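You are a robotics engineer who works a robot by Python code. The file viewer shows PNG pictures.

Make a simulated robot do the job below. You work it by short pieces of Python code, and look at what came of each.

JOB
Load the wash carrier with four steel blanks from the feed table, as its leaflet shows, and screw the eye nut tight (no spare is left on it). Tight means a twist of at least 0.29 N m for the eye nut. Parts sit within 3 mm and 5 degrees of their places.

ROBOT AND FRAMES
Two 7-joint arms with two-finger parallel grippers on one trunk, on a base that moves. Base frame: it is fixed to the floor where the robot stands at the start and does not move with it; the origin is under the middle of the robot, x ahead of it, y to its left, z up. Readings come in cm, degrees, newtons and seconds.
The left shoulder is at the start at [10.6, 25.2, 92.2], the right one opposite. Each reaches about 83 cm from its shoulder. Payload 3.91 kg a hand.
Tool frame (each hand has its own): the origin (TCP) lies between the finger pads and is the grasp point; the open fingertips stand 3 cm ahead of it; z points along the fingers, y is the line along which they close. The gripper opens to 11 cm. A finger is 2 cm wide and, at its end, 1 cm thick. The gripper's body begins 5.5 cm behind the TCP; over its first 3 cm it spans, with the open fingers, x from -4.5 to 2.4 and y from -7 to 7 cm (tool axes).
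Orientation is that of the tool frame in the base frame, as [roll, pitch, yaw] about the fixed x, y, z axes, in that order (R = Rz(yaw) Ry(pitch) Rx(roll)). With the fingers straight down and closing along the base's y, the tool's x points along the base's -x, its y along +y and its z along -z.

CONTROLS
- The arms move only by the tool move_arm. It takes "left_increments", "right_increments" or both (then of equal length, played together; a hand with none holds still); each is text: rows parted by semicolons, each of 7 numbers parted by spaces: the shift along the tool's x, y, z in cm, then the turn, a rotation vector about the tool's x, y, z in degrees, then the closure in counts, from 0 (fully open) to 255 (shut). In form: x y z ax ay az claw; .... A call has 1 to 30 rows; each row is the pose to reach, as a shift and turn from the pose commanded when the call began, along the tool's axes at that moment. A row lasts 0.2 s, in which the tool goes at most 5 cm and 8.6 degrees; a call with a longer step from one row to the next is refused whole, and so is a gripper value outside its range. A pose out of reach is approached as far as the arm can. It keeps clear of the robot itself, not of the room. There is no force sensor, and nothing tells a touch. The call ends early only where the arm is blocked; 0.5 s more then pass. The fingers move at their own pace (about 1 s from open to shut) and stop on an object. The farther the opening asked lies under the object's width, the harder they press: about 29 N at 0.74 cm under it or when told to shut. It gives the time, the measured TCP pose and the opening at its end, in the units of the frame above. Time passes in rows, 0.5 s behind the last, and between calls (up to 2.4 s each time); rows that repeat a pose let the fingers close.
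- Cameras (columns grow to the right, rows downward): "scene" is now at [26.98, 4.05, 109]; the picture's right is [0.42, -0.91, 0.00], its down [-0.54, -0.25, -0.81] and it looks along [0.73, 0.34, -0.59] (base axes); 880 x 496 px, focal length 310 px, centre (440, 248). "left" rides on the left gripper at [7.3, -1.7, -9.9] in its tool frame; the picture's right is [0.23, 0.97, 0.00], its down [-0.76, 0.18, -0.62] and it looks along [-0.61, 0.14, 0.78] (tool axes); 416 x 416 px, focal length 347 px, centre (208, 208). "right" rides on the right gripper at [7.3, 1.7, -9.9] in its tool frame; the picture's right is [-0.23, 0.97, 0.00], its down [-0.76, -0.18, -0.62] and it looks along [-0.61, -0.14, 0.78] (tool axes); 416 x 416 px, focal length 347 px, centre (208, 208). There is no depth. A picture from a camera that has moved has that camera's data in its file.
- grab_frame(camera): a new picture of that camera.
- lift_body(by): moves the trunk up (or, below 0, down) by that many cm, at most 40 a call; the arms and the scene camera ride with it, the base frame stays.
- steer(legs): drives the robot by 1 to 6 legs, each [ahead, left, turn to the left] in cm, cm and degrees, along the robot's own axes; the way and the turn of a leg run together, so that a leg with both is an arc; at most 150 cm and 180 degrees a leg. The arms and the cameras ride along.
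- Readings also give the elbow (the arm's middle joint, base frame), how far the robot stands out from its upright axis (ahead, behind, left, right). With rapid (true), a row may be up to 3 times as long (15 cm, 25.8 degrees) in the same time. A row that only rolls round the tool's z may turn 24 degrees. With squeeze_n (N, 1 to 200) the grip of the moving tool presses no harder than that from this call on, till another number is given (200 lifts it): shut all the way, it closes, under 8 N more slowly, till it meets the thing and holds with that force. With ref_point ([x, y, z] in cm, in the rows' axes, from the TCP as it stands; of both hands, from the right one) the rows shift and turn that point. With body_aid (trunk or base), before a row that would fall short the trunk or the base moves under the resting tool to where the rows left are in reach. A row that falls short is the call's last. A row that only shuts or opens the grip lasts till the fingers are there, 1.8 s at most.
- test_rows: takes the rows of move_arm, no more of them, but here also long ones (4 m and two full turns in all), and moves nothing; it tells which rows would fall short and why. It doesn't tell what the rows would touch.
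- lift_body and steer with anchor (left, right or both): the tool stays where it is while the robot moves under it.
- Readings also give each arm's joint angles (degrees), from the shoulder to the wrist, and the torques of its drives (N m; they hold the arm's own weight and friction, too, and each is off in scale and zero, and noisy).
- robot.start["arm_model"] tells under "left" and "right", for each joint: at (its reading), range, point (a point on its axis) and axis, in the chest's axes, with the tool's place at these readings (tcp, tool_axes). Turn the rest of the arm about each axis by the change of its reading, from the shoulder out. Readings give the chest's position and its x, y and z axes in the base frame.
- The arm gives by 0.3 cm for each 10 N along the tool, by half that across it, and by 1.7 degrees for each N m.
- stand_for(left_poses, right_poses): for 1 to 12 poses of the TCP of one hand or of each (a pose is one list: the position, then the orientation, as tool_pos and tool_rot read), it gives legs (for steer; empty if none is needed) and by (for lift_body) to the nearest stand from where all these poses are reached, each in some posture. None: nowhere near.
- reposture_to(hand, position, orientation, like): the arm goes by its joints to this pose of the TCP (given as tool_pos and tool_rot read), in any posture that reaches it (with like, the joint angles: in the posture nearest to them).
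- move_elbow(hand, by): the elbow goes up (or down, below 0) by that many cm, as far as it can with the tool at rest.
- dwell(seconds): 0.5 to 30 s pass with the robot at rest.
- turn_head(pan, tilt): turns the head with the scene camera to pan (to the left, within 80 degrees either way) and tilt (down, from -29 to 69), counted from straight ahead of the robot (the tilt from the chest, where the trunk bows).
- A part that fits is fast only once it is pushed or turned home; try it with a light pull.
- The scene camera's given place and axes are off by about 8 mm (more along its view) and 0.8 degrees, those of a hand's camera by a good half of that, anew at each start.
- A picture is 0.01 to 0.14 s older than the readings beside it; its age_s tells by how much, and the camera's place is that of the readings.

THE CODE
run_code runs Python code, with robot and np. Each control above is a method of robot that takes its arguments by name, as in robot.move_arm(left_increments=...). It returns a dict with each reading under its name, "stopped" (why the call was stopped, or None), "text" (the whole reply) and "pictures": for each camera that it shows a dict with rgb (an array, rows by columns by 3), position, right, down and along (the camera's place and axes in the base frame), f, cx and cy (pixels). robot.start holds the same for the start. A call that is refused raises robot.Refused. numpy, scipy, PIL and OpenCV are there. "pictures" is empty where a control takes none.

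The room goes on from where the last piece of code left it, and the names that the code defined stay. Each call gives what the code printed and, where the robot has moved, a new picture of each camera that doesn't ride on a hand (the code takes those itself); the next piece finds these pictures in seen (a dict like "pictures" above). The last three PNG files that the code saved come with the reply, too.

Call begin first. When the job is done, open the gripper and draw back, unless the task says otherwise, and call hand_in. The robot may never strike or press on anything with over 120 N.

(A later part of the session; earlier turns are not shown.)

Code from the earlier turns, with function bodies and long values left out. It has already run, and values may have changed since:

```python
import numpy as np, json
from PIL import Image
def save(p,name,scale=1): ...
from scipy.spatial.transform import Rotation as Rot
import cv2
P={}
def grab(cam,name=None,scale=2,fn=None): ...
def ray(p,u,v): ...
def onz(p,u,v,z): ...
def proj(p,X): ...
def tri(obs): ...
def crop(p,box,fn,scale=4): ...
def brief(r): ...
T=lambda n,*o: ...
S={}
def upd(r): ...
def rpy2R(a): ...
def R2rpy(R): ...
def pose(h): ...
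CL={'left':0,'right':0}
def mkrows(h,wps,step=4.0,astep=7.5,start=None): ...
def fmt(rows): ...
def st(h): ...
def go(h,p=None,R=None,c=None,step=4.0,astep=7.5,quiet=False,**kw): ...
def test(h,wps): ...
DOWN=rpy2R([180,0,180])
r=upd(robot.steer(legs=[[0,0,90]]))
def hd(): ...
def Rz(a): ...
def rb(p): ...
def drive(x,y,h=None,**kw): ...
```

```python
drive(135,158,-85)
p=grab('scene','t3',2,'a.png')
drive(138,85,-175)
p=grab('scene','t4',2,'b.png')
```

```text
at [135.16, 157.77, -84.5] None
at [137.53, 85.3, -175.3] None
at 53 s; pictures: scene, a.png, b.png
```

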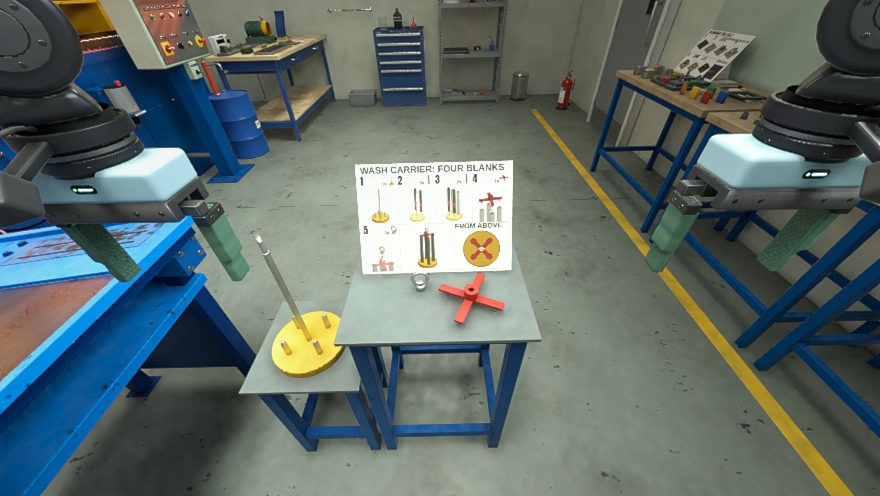

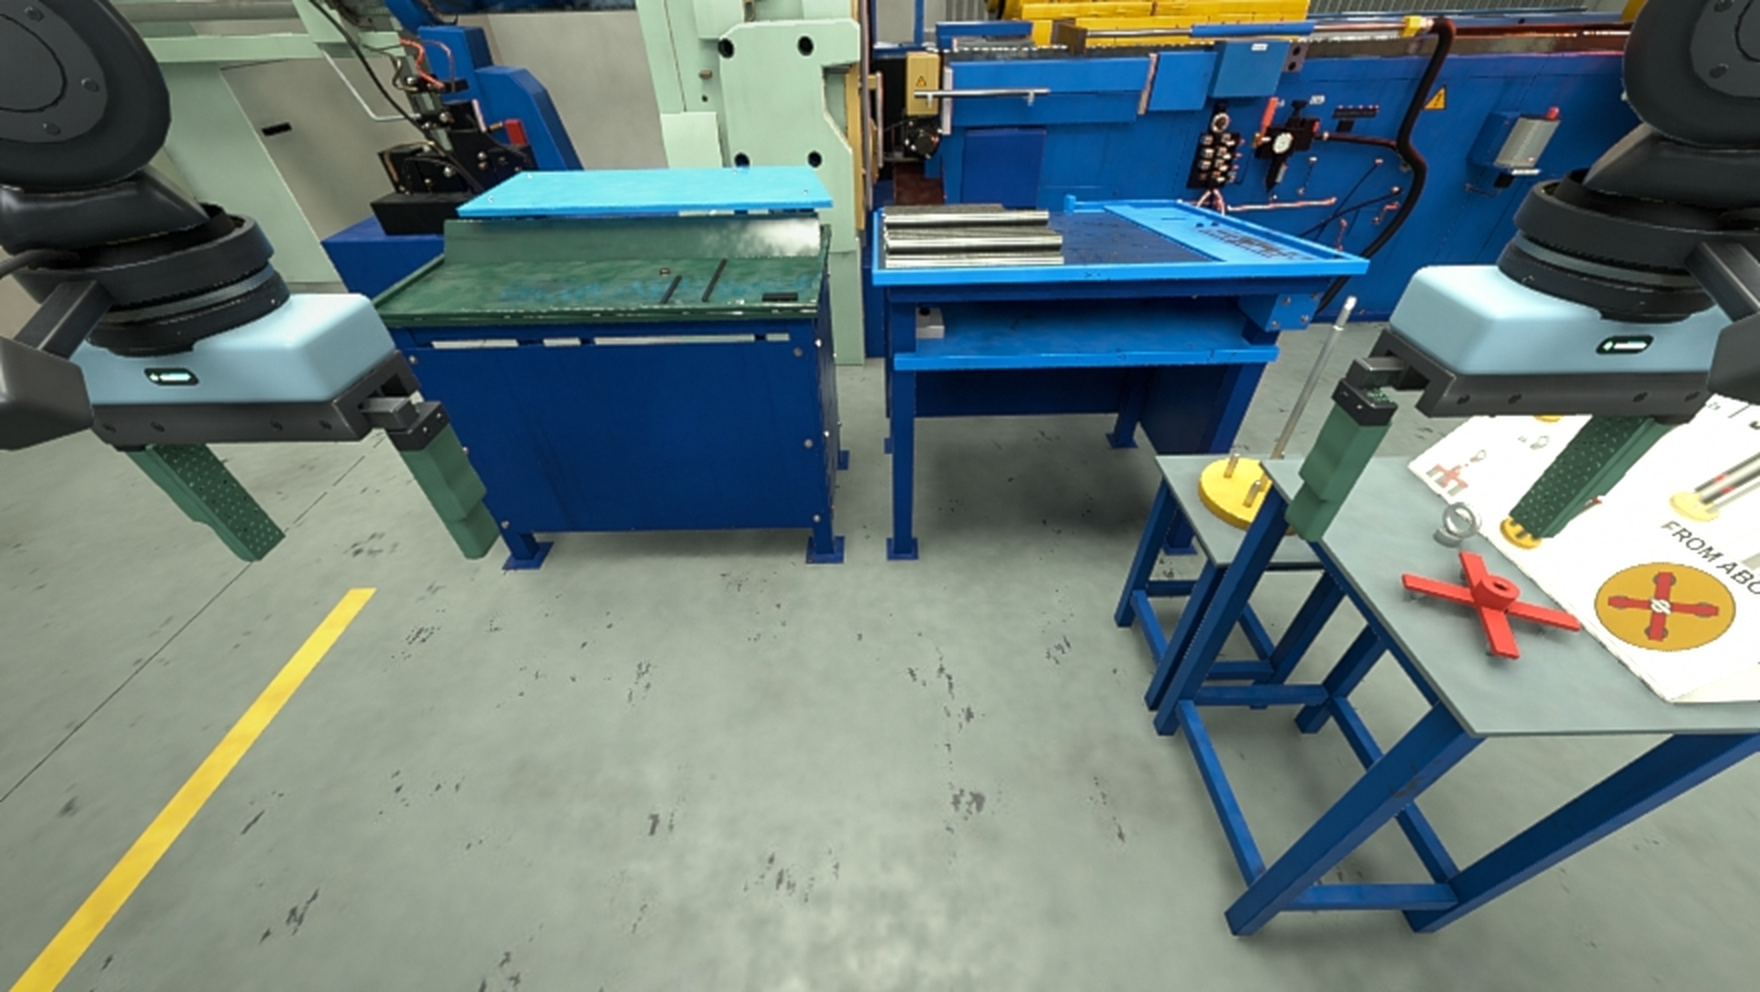

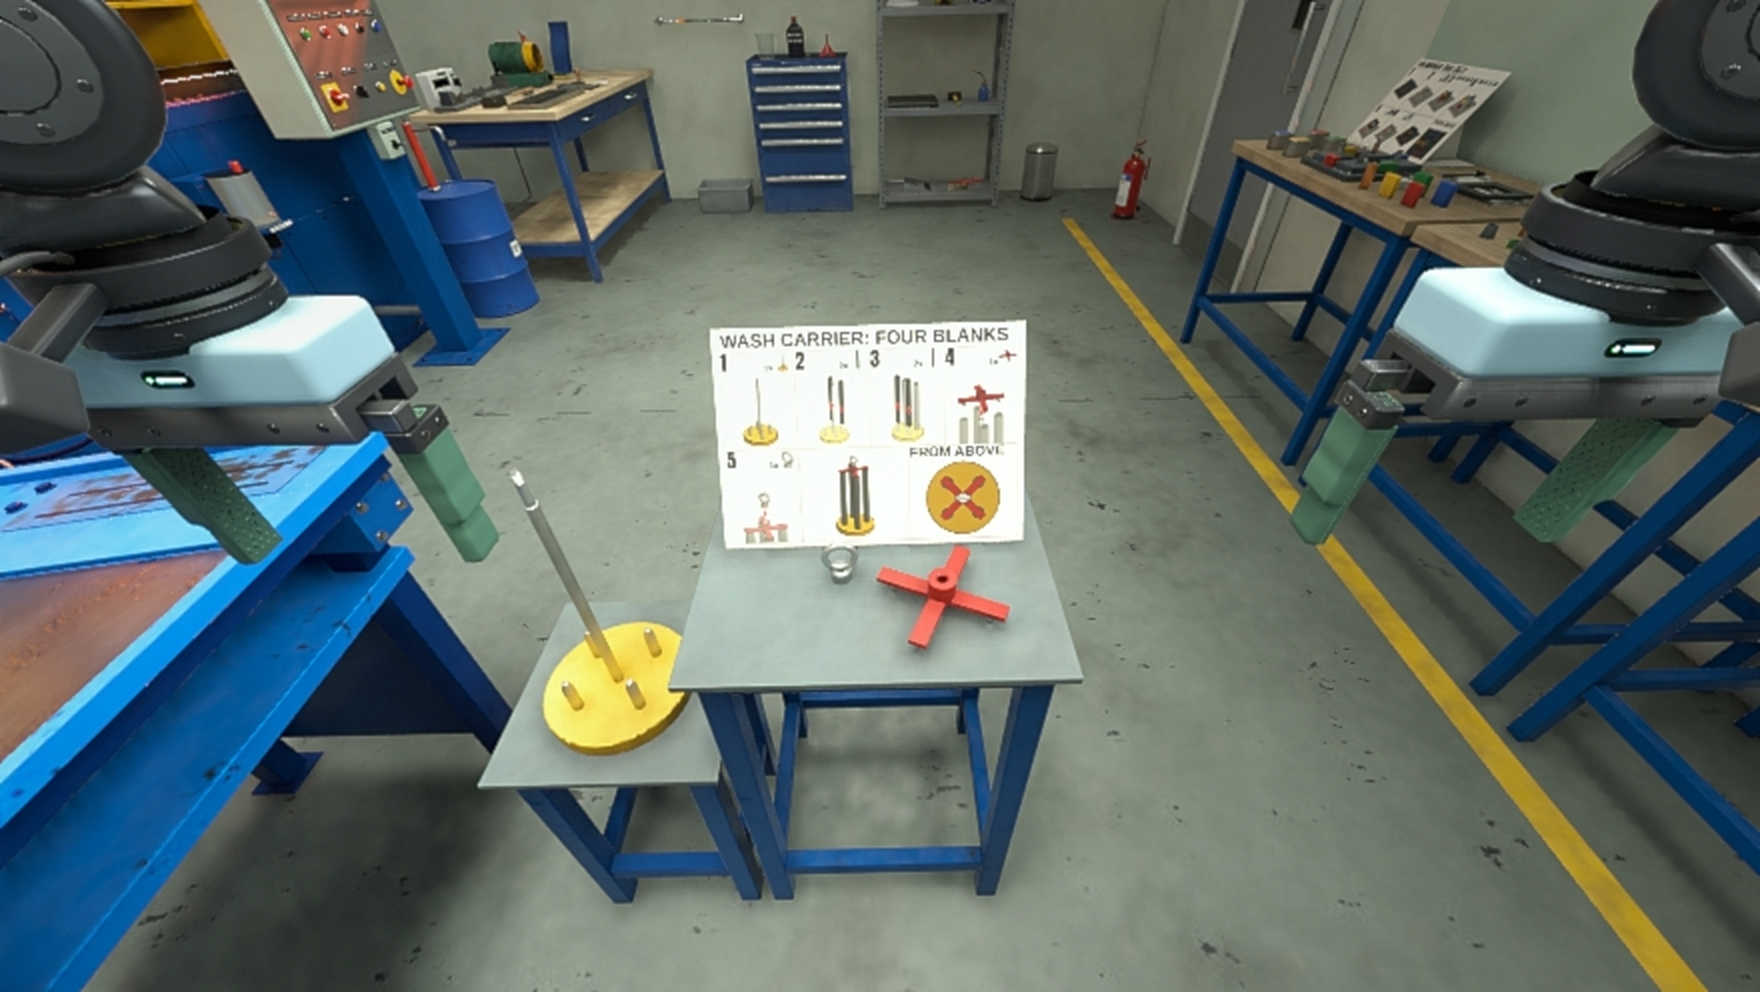

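```python
def ortho(M):
    U,_,Vt=np.linalg.svd(M); return U@Vt
CAM={'left':(np.array([7.3,-1.7,-9.9]),ortho(np.array([[0.23,0.97,0.0],[-0.76,0.18,-0.62],[-0.61,0.14,0.78]]).T)),
     'right':(np.array([7.3,1.7,-9.9]),ortho(np.array([[-0.23,0.97,0.0],[-0.76,-0.18,-0.62],[-0.61,-0.14,0.78]]).T))}
for h in ['left','right']:
    p=grab(h); p0,R0=pose(h)
    Rc=np.array([p['right'],p['down'],p['along']]).T
    print(h,R0.T@(p['position']-p0),(R0.T@Rc).T.round(3), np.linalg.det(CAM[h][1]),np.linalg.det(Rc))
def campose(h,cpos,tgt,up=(0,0,1)):
    a=np.array(tgt,float)-cpos; a/=np.linalg.norm(a)
    r=np.cross(a,up); r/=np.linalg.norm(r); d=np.cross(a,r)
    Rc=np.array([r,d,a]).T
    R=Rc@CAM[h][1].T
    return np.array(cpos,float)-R@CAM[h][0],R
T('lf TL',('t4',355.5,164),('t1',723,262))
T('lf TR',('t4',513,160),('t1',595,157),('hi1',262,165))
T('lf BL',('t4',362.5,274),('t3',704,234),('hi2',181,379))
T('lf BR',('t4',512,270),('t3',836,350),('t2',675,292))
```

```text
left [ 7.35961186 -1.60766099 -9.79282081] [[ 0.23   0.973  0.   ]
 [-0.762  0.18  -0.622]
 [-0.606  0.143  0.783]] 0.9999999999999998 1.0001112421229998
right [ 7.39208101  1.56030778 -9.78729166] [[-0.226  0.974 -0.   ]
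 [-0.76  -0.177 -0.625]
 [-0.609 -0.141  0.781]] 0.9999999999999998 1.000083425055
lf TL [ 48.97  54.12 105.22] [[-3.6, 1.7], [-5.4, -4.6]]
lf TR [ 43.2   95.75 104.88] [[-2.9, 3.5], [-4.3, 1.1], [-0.1, -5.6]]
lf BL [59.81 54.78 77.98] [[-2.7, -4.8], [-7.5, 3.1], [-7.6, 2.0]]
lf BR [55.65 97.44 80.58] [[-4.6, -8.1], [-8.4, -1.3], [-11.5, -0.9]]
at 53 s; pictures: none, as the robot has not moved
```

```python
p,R=campose('right',np.array([89,79,110.]),[52,75,92]); print(p,R2rpy(R))
test('right',[(p,R)])
go('right',p,R)
grab('right','lf0',2,'a.png');
```

```text
[ 77.75238506  77.78611983 104.88065892] [ 45.35015231 -71.65104144 -40.57337814]
right hand would fall short: row 3, 4 (row 3: joint 1, 2 at its end (1 is at the shoulder); short by 0.4 cm and 1.0 degrees; another posture of the arm reaches the last pose; with body_aid the robot looks for a place from which the rows are in reach)
right [82.24, 86.06, 108.98] [91.3, -44.9, -53.2] open 11.02 q [-66.4, 146.8, 54.5, 114.6, 149.7, 54.5, 83.2] elb [101.88, 123.49, 125.22] stopped None
at 57 s; pictures: scene, a.png
```

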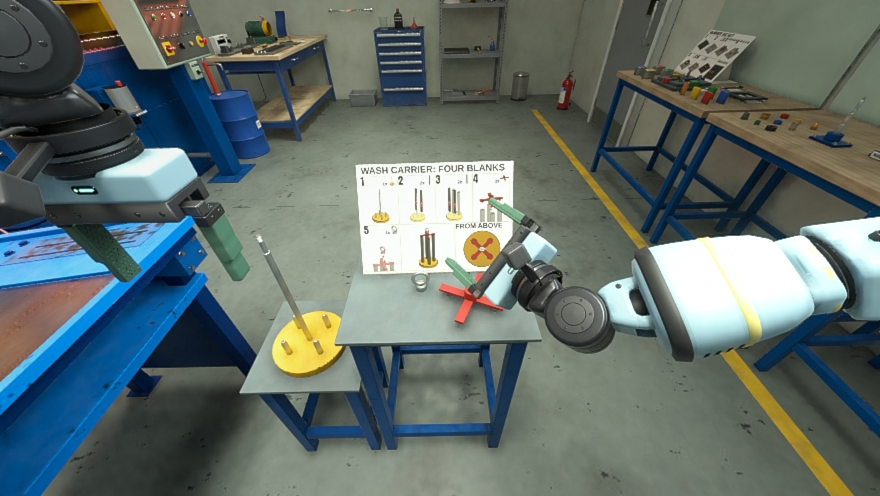

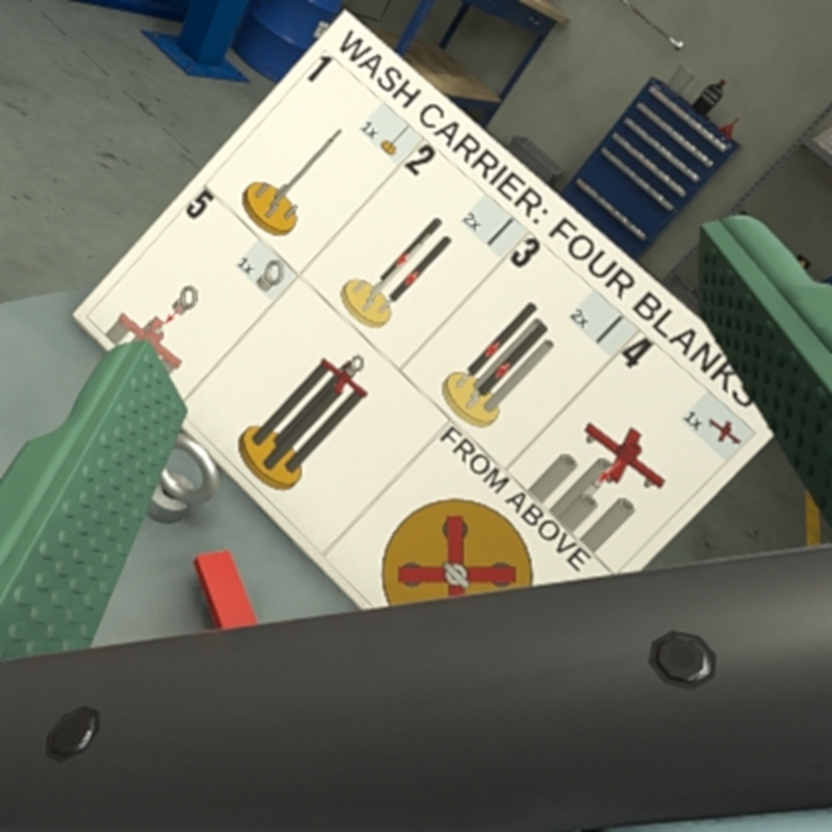

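```python
def reach(h,wps):
    rows=mkrows(h,wps,step=100,astep=45)
    r=robot.test_rows(**{h+'_increments':fmt(rows)})
    ok='every row is in reach' in r['text']
    if not ok: print(r['text'])
    return ok
def sgo(h,p=None,R=None,c=None,**kw):
    p0,R0=pose(h)
    p=p0 if p is None else p; R=R0 if R is None else R
    if not reach(h,[(p,R)]): raise Exception('unreachable')
    r=go(h,p,R,c,**kw)
    if r['stopped']: raise Exception('stopped '+str(r['stopped']))
    return r
def savr(p,fn,scale=2):
    im=Image.fromarray(p['rgb'][::-1,::-1]); im=im.resize((int(im.width*scale),int(im.height*scale)),Image.LANCZOS); im.save(fn)
sgo('right',[92,100,115],Rz(hd())@DOWN)
p,R=campose('right',np.array([84,88,108.]),[53,84,91],up=(0,0,-1)); print(p,R2rpy(R))
print(reach('right',[(p,R)]))
```

```text
right [91.78, 100.06, 114.94] [179.8, 0.0, 5.2] open 11.02 q [-37.1, 142.4, 61.0, 106.6, 117.2, -78.8, 58.7] elb [107.65, 126.08, 138.51] stopped None
[ 73.33545947  86.62184696 101.79046946] [-174.38316266   22.20157931   21.68961398]
right hand would fall short: row 1 (row 1: joint 2 at its end (1 is at the shoulder); short by 17.5 cm and 18.0 degrees; another posture of the arm reaches the last pose; with body_aid the robot looks for a place from which the rows are in reach)
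False
at 61 s; pictures: scene
```

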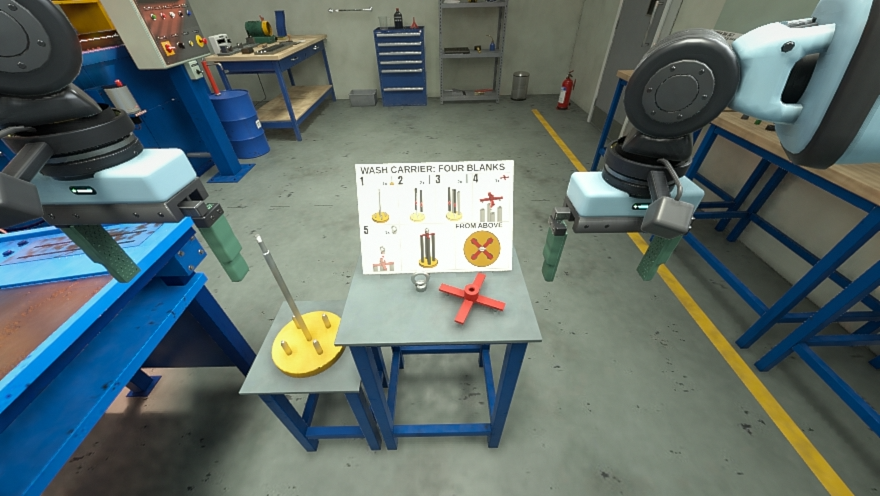

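```python
AM=robot.start['arm_model']
def fk_c(h,q,pts=False):
    m=AM[h]; R=np.eye(3); t=np.zeros(3); J=[]
    for i in range(7):
        a=np.array(m['axis'][i]); a=a/np.linalg.norm(a); pt=np.array(m['point'][i])
        J.append((R@pt+t,R@a))
        Ri=Rot.from_rotvec(a*np.radians(q[i]-m['at'][i])).as_matrix()
        t=t+R@(pt-Ri@pt); R=R@Ri
    p=R@np.array(m['tcp'])+t; Rt=R@ortho(np.array(m['tool_axes']).T)
    return (p,Rt,J) if pts else (p,Rt)
def chest(): return np.array(S['chest position'],float),ortho(np.array(S['chest axes']).T)
def fk(h,q,ch=None):
    c,Rc=ch or chest(); p,R,J=fk_c(h,q,True); return Rc@p+c,Rc@R,[(Rc@a+c,Rc@b) for a,b in J]
for h in ['left','right']:
    p,R,J=fk(h,S[h+'_joint angles']); print(p.round(2),R2rpy(R).round(1),J[3][0].round(1),S[h+'_tool_pos'],S[h+'_elbow'])
print(S['chest axes'],S['chest position'])
def ik(h,p,R,q0,ch=None,it=60,wc=0.0):
    rng=np.array(AM[h]['range']); q=np.array(q0,float)
    for k in range(it):
        pp,RR,J=fk(h,q,ch)
        e=np.r_[p-pp,20*Rot.from_matrix(R@RR.T).as_rotvec()]
        if np.linalg.norm(e)<0.02 and (wc==0 or k>it-15): break
        Jm=np.array([np.r_[np.cross(a,pp-o),20*a] for o,a in J]).T
        Ji=Jm.T@np.linalg.inv(Jm@Jm.T+0.5*np.eye(6))
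        dq=np.degrees(Ji@e)
        if wc and k<it-15:
            x=(q-rng.mean(1))/(np.ptp(rng,axis=1)/2)
            dq+=(np.eye(7)-Ji@Jm)@(-wc*x**5)
        m=np.abs(dq).max()
        if m>20: dq*=20/m
        q=np.clip(q+dq,rng[:,0],rng[:,1])
    pp,RR,J=fk(h,q,ch)
    e=np.r_[p-pp,20*Rot.from_matrix(R@RR.T).as_rotvec()]
    return q,np.linalg.norm(e),np.min(np.minimum(q-rng[:,0],rng[:,1]-q))
upd(robot.move_elbow(hand='right',by=-20)); st('right')
p,R=campose('right',np.array([84,88,108.]),[53,84,91],up=(0,0,-1))
print(reach('right',[(p,R)]))
```

```text
[100.35  53.66 119.94] [179.9  -0.    5. ] [125.6  36.8 144.1] [100.25, 53.6, 119.94] [125.62, 36.76, 144.24]
[ 91.93 100.06 114.94] [ 1.799e+02 -1.000e-01  5.100e+00] [107.7 126.2 138.6] [91.78, 100.06, 114.94] [107.65, 126.08, 138.51]
[[-0.9608, -0.0859, -0.2637], [0.089, -0.996, 0.0], [-0.2626, -0.0235, 0.9646]] [136.44, 85.15, 123.18]
right [91.9, 100.05, 114.82] [179.7, 0.0, 5.1] open 11.02 q [-66.6, 138.3, 98.8, 106.6, 100.4, -101.7, 66.6] elb [104.24, 127.88, 126.74] stopped None
right hand would fall short: row 1 (row 1: joint 1, 2 at its end (1 is at the shoulder); short by 17.5 cm and 18.0 degrees; another posture of the arm reaches the last pose; with body_aid the robot looks for a place from which the rows are in reach)
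False
at 63 s; pictures: scene
```

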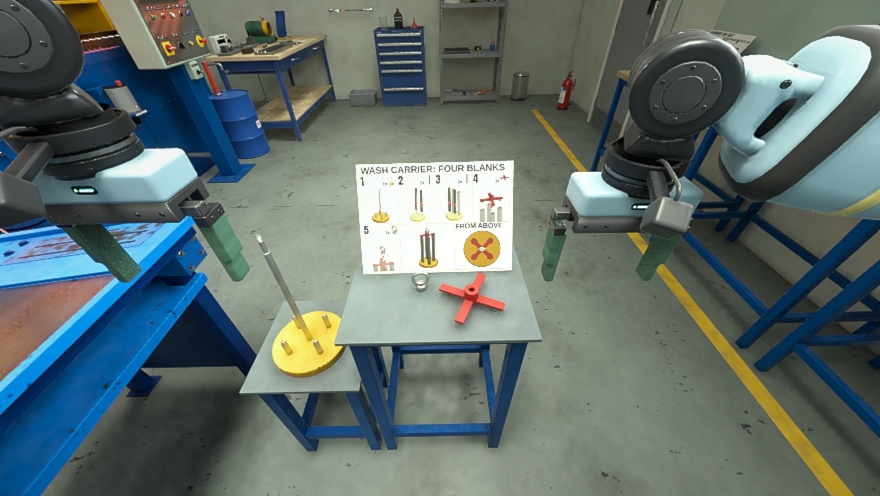

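```python
rs=np.random.RandomState(0)
def iks(h,p,R,n=30,ch=None,pr=True):
    rng=np.array(AM[h]['range']); out=[]
    for i in range(n):
        q,e,m=ik(h,p,R,rng[:,0]+(0.15+0.7*rs.rand(7))*np.ptp(rng,axis=1),ch,it=70,wc=15)
        if e<0.1 and not any(np.abs(q-o[0]).max()<20 for o in out): out.append((q,m,fk(h,q,ch)[2][3][0]))
    out.sort(key=lambda o:-o[1])
    if pr:
        for o in out: print(o[0].round(),round(o[1]),o[2].round())
    return out
iks('right',p,R); print()
iks('right',np.array([92,100,115.]),Rz(hd())@DOWN);print()
iks('right',rb([45,-25,105.]),Rz(hd())@DOWN);
```

```text
[ 107.   14. -100.   68. -103.   68. -137.] 35 [ 99. 112. 123.]
[ 95.  13. -78.  68.  59. -81.  38.] 34 [ 99. 112. 117.]
[ 83.   8. -56.  68.  41. -91.  29.] 24 [101. 110. 112.]

[ 125.   42.  -96.  106.  -74.   93. -115.] 22 [105. 128. 132.]
[124.  42. -94. 106. 106. -94.  65.] 21 [105. 128. 131.]
[-38. 142.  63. 106. 116. -80.  60.] 5 [108. 126. 138.]
[ -37.  142.   61.  106.  -63.   79. -121.] 5 [108. 126. 138.]

[ 112.   52.  -96.  109.  -86.   88. -122.] 27 [108. 132. 125.]
[108.  52. -91. 109.  92. -90.  58.] 25 [108. 132. 124.]
[-42. 136.  49. 109. 108. -68.  54.] 11 [108. 130. 135.]
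at 63 s; pictures: none, as the robot has not moved
```

```python
def repo(h,p,R,like):
    r=upd(robot.reposture_to(hand=h,position=[float(a) for a in p],orientation=[float(a) for a in R2rpy(R)],like=[float(a) for a in like])); st(h); return r
for h,s in [('right',-1),('left',1)]:
    try: repo(h,rb([45,s*27,116.]),Rz(hd())@DOWN,[115,50,-85,105,100,-92,58])
    except robot.Refused as e: print(h,e)
print(reach('right',[(p,R)]))
```

```text
right [90.47, 108.43, 116.01] [179.9, 0.0, 4.5] open 11.02 q [117.7, 52.8, -85.0, 105.4, 101.6, -102.2, 54.8] elb [108.4, 132.74, 127.94] stopped None
left [94.8, 54.75, 115.89] [-179.9, -0.1, 4.7] open 10.99 q [115.9, 51.3, -82.8, 104.5, 100.8, -103.3, 54.4] elb [116.34, 33.74, 127.53] stopped None
True
at 76 s; pictures: scene
```

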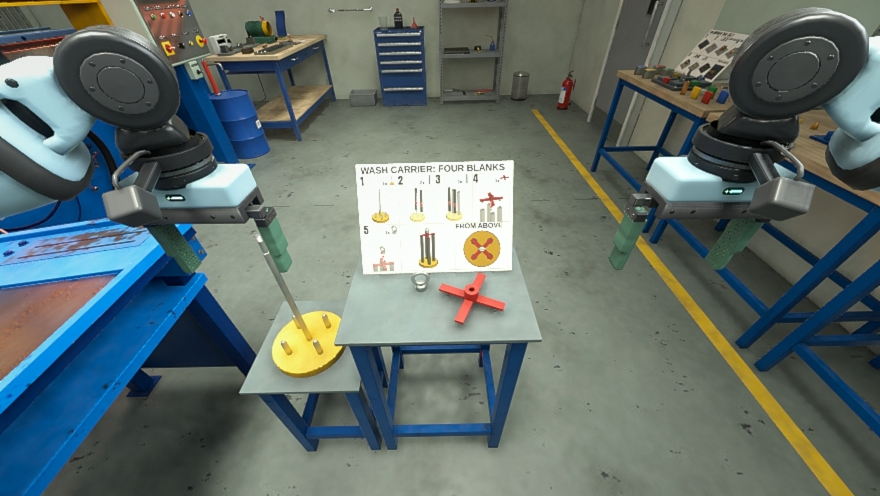

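```python
p,R=campose('right',np.array([80,86,104.]),[53,84,98],up=(0,0,-1))
sgo('right',p,R); savr(grab('right','lf1'),'a.png',2.5)
p,R=campose('right',np.array([80,72,104.]),[54,67,98],up=(0,0,-1))
sgo('right',p,R); savr(grab('right','lf2'),'b.png',2.5)
```

```text
right [68.14, 85.08, 100.97] [-169.0, 37.5, 21.6] open 11.02 q [100.5, 9.5, -95.7, 61.1, 54.3, -61.5, 50.6] elb [99.21, 109.38, 119.82] stopped None
right hand would fall short: row 1 (row 1: the arm would meet the robot's body; short by 2.6 cm and 1.0 degrees; the last pose is in reach with the trunk moved by -5.0 cm; with body_aid the robot looks for a place from which the rows are in reach)
Traceback (most recent call last):
  File "code14", line 5, in <module>
    sgo('right',p,R); savr(grab('right','lf2'),'b.png',2.5)
    ~~~^^^^^^^^^^^^^
  File "code10", line 11, in sgo
    if not reach(h,[(p,R)]): raise Exception('unreachable')
                             ^^^^^^^^^^^^^^^^^^^^^^^^^^^^^^
Exception: unreachable
at 78 s; pictures: scene, a.png
```

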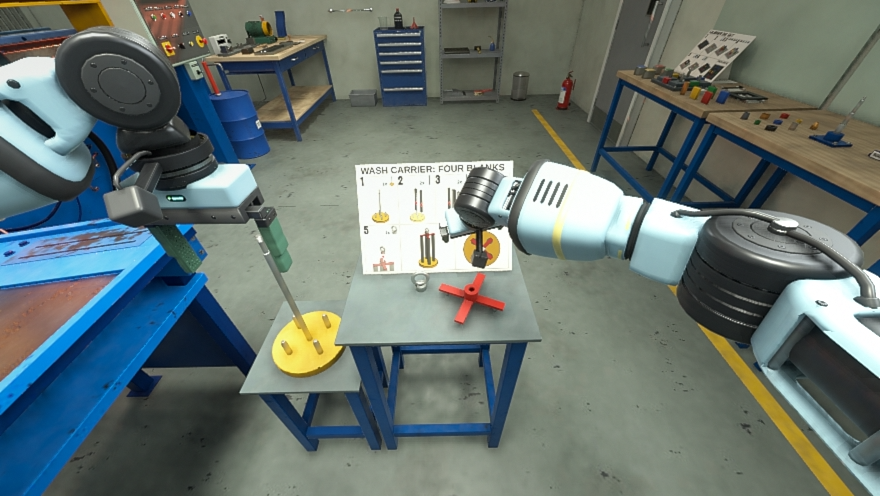

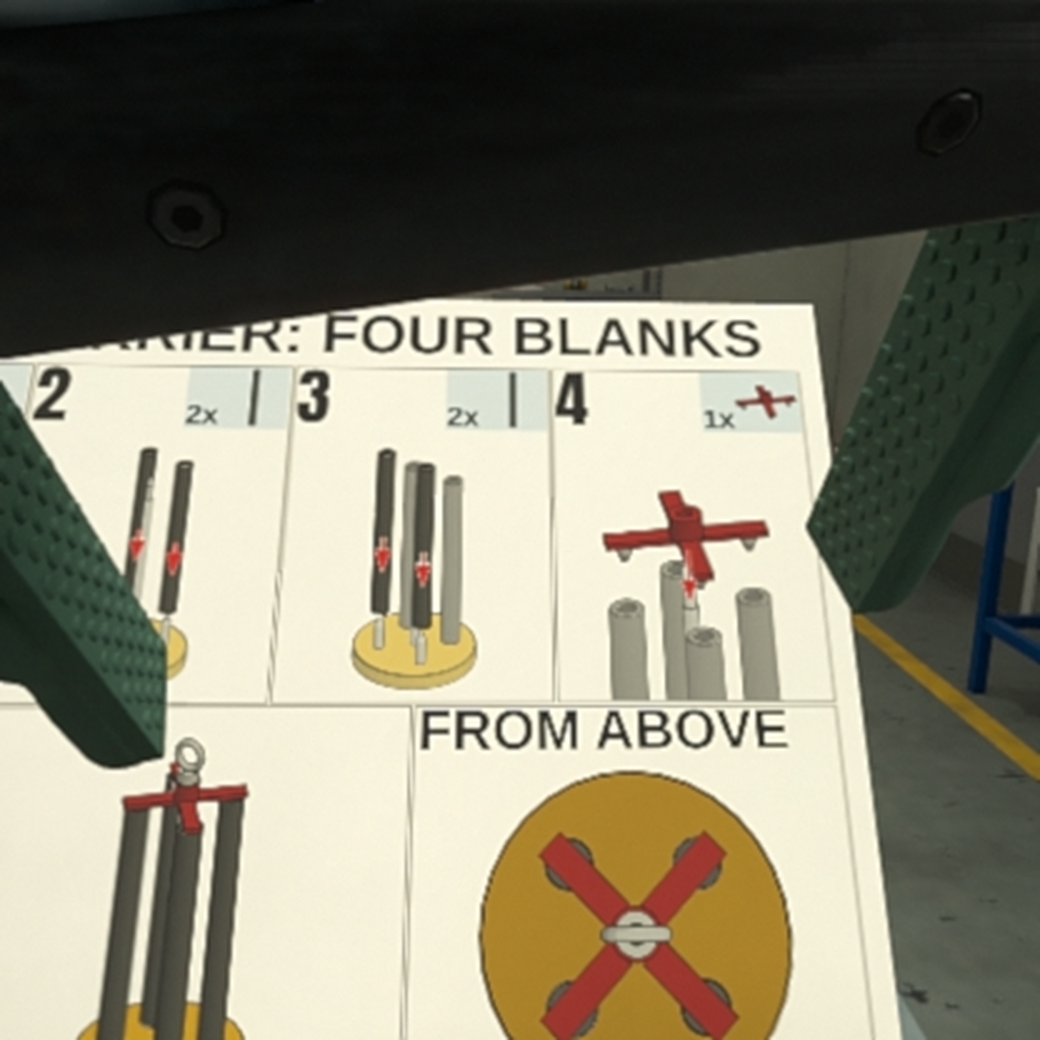

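```python
p,R=campose('right',np.array([82,78,103.]),[56,64,94],up=(0,0,-1))
sgo('right',p,R); savr(grab('right','lf2'),'a.png',2.5)
p,R=campose('right',np.array([88,86,102.]),[66,80,84],up=(0,0,-1))
sgo('right',p,R); savr(grab('right','pt1'),'b.png',2.5)
```

```text
right [71.54, 72.37, 99.04] [-171.0, 33.8, 44.4] open 11.02 q [98.0, -5.1, -94.1, 45.9, 67.7, -52.9, 22.8] elb [100.28, 101.2, 118.7] stopped None
right [78.8, 83.59, 94.15] [-177.0, 12.7, 28.5] open 11.02 q [97.1, 10.7, -95.2, 68.2, 75.0, -72.4, 37.5] elb [99.23, 110.35, 117.77] stopped None
at 81 s; pictures: scene, a.png, b.png
```

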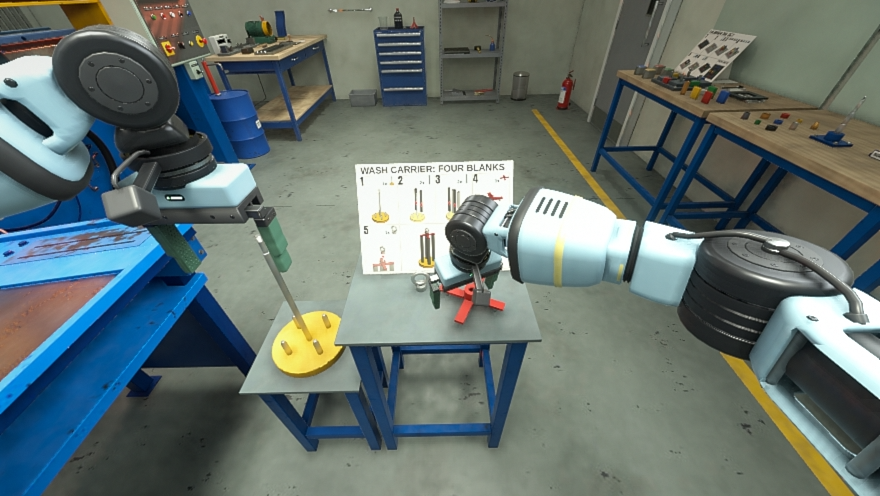

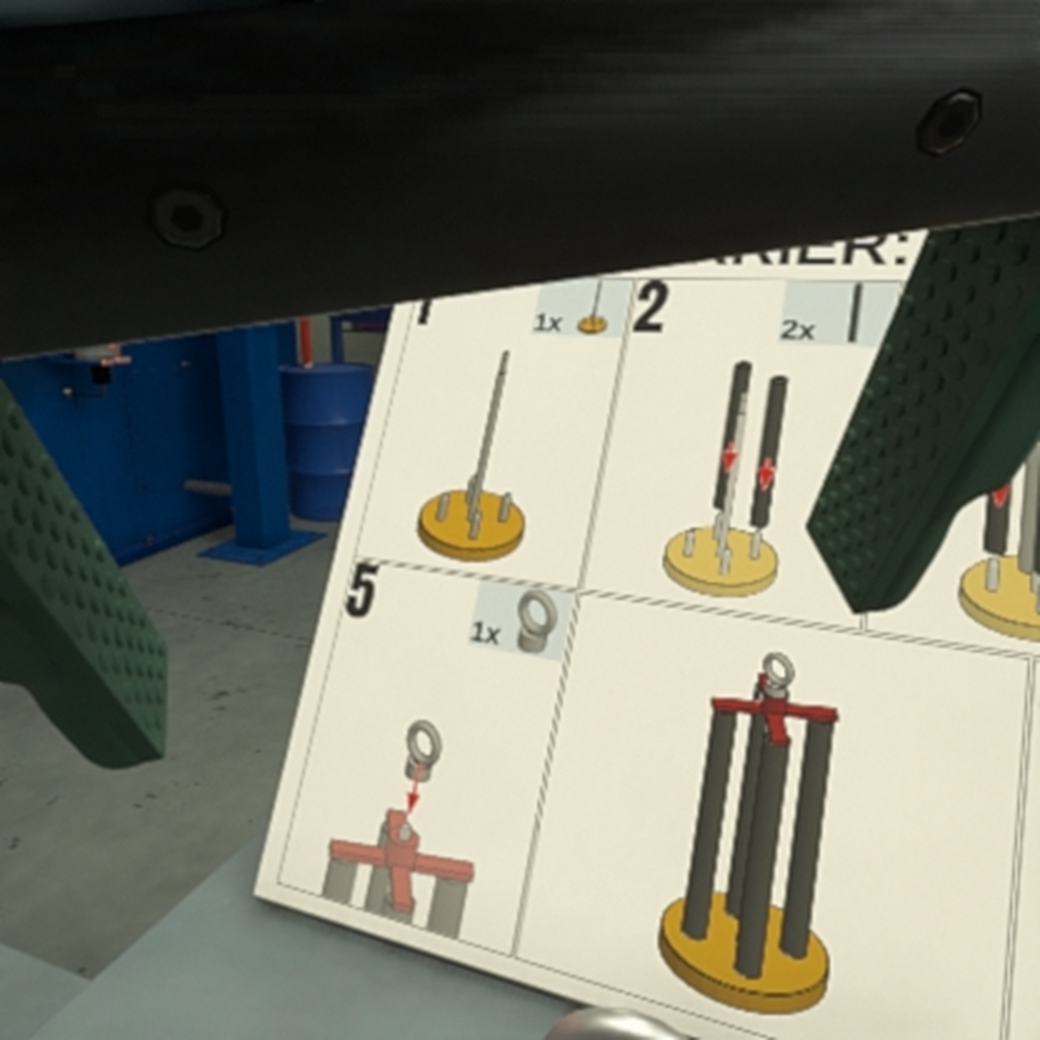

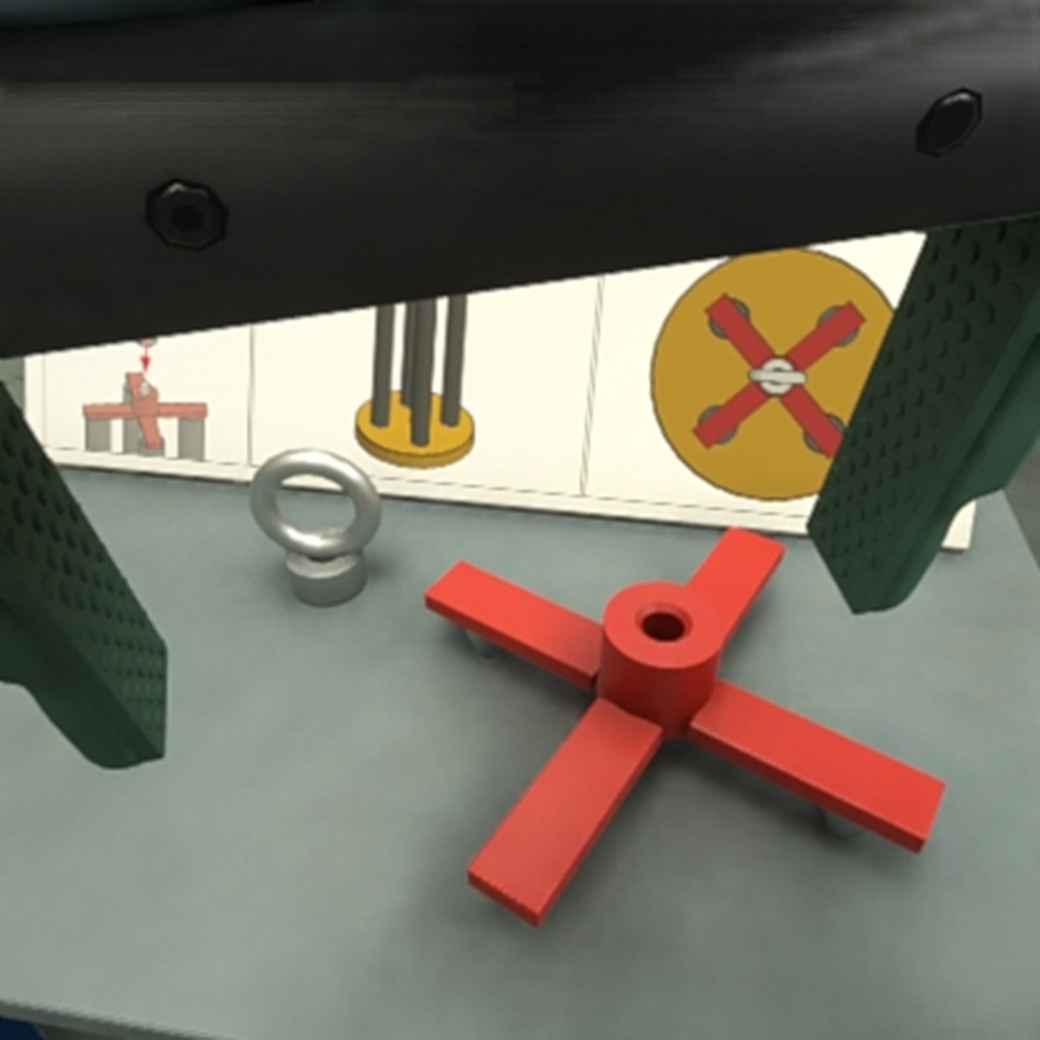

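```python
CAL=[]
def calshot(cam):
    p=grab(cam); CAL.append((cam,p)); return p
for n in ['lf0','lf1','lf2','pt1']: CAL.append(('right',P[n]))
CAL.append(('scene',P['t4']))
def rollpose(h,cpos,tgt,roll):
    p,R=campose(h,np.array(cpos,float),tgt,up=(0,0,-1))
    a=np.array(tgt,float)-cpos; a/=np.linalg.norm(a)
    Q=Rot.from_rotvec(a*np.radians(roll)).as_matrix()
    R=Q@R
    return np.array(cpos,float)-R@CAM[h][0],R
L=[([86,96,104],[54,80,96],0),([84,104,108],[54,80,97],-35),([82,100,112],[54,82,97],30),([78,88,120],[50,80,102],0),([78,90,118],[52,80,98],-50),
   ([82,86,112],[54,80,96],45),([90,84,100],[54,76,97],-20),([86,78,108],[54,78,97],-60),([84,80,106],[54,74,96],20),([74,84,116],[54,80,96],0),([92,100,104],[54,78,98],40)]
for c,t,ro in L:
    p,R=rollpose('right',c,t,ro)
    if reach('right',[(p,R)]):
        r=go('right',p,R,quiet=True)
        if r['stopped']: break
        robot.dwell(seconds=0.5); calshot('right'); print('ok',c,p.round())
st('right')
```

```text
ok [86, 96, 104] [ 75.  91. 101.]
ok [84, 104, 108] [ 75.  97. 104.]
ok [82, 100, 112] [ 73.  94. 107.]
ok [78, 88, 120] [ 68.  85. 113.]
ok [78, 90, 118] [ 69.  87. 111.]
ok [82, 86, 112] [ 72.  84. 106.]
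ok [90, 84, 100] [78. 81. 99.]
right hand would fall short: row 1 (row 1: the arm would meet the robot's body; short by 0.9 cm and 5.0 degrees; the last pose is in reach with the trunk moved by -10.0 cm; with body_aid the robot looks for a place from which the rows are in reach)
ok [84, 80, 106] [ 73.  78. 102.]
right hand would fall short: row 1 (row 1: the arm is stretched; short by 4.1 cm and 13.0 degrees; no clear posture reaches the last pose from here; it does with the base 10.0 cm ahead and 0.0 to the left and the trunk moved by -15.0; with body_aid the robot looks for a place from which the rows are in reach)
ok [92, 100, 104] [ 81.  94. 102.]
right [81.61, 93.72, 102.28] [139.4, 39.9, 5.8] open 11.02 q [99.1, 50.4, -98.3, 104.7, 80.0, -24.2, 41.4] elb [107.08, 131.88, 120.06] stopped None
at 104 s; pictures: scene
```

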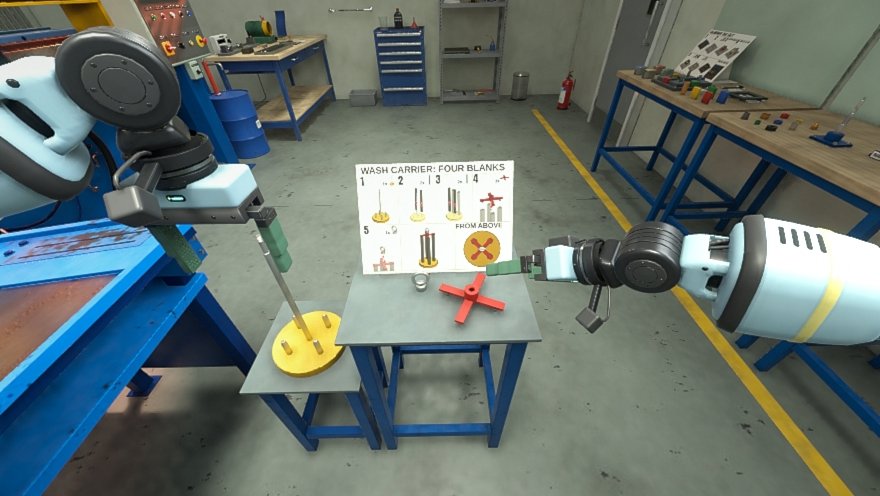

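```python
sgo('right',rb([45,-30,114.]),Rz(hd())@DOWN)
L=[([88,62,106],[54,72,96],0),([86,56,110],[54,72,97],35),([84,58,114],[54,72,97],-30),([80,68,120],[50,74,102],0),([80,66,118],[52,74,98],50),
   ([84,72,112],[54,74,96],-45),([90,76,100],[54,76,97],20),([86,80,108],[54,76,97],40),([84,82,106],[54,78,96],-20),([80,70,104],[54,70,95],0),([92,58,106],[54,74,98],-40),([86,70,104],[62,76,88],0)]
for c,t,ro in L:
    p,R=rollpose('left',c,t,ro)
    if reach('left',[(p,R)]):
        r=go('left',p,R,quiet=True)
        if r['stopped']: break
        robot.dwell(seconds=0.5); calshot('left'); print('ok',c,p.round())
sgo('left',rb([45,30,116.]),Rz(hd())@DOWN)
for pan,tilt in [(0,40),(35,30),(-35,30),(25,55),(-25,55),(0,15)]:
    upd(robot.turn_head(pan=pan,tilt=tilt)); calshot('scene')
upd(robot.turn_head(pan=0,tilt=40))
ims=[cv2.resize(p['rgb'][::-1,::-1],(300,300)) for c,p in CAL if c!='scene']
while len(ims)%6: ims.append(np.zeros_like(ims[0]))
Image.fromarray(np.vstack([np.hstack(ims[i:i+6]) for i in range(0,len(ims),6)])).save('a.png')
```

```text
right [90.02, 111.42, 113.97] [179.8, -0.1, 5.0] open 11.02 q [127.8, 56.4, -102.1, 105.6, 104.1, -93.4, 48.4] elb [110.71, 134.69, 130.56] stopped None
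ok [88, 62, 106] [ 77.  65. 102.]
ok [86, 56, 110] [ 76.  61. 106.]
ok [84, 58, 114] [ 74.  63. 108.]
ok [80, 68, 120] [ 70.  70. 113.]
ok [80, 66, 118] [ 70.  69. 111.]
ok [84, 72, 112] [ 73.  73. 106.]
ok [90, 76, 100] [78. 76. 99.]
ok [86, 80, 108] [ 74.  78. 104.]
ok [84, 82, 106] [ 72.  81. 102.]
ok [80, 70, 104] [ 68.  70. 100.]
ok [92, 58, 106] [ 81.  63. 103.]
ok [86, 70, 104] [76. 72. 97.]
left [95.21, 51.72, 116.03] [179.9, 0.0, 4.8] open 10.99 q [123.5, 54.9, -93.0, 104.0, 103.3, -99.3, 49.6] elb [118.86, 32.79, 129.53] stopped None
at 149 s; pictures: scene, a.png
```

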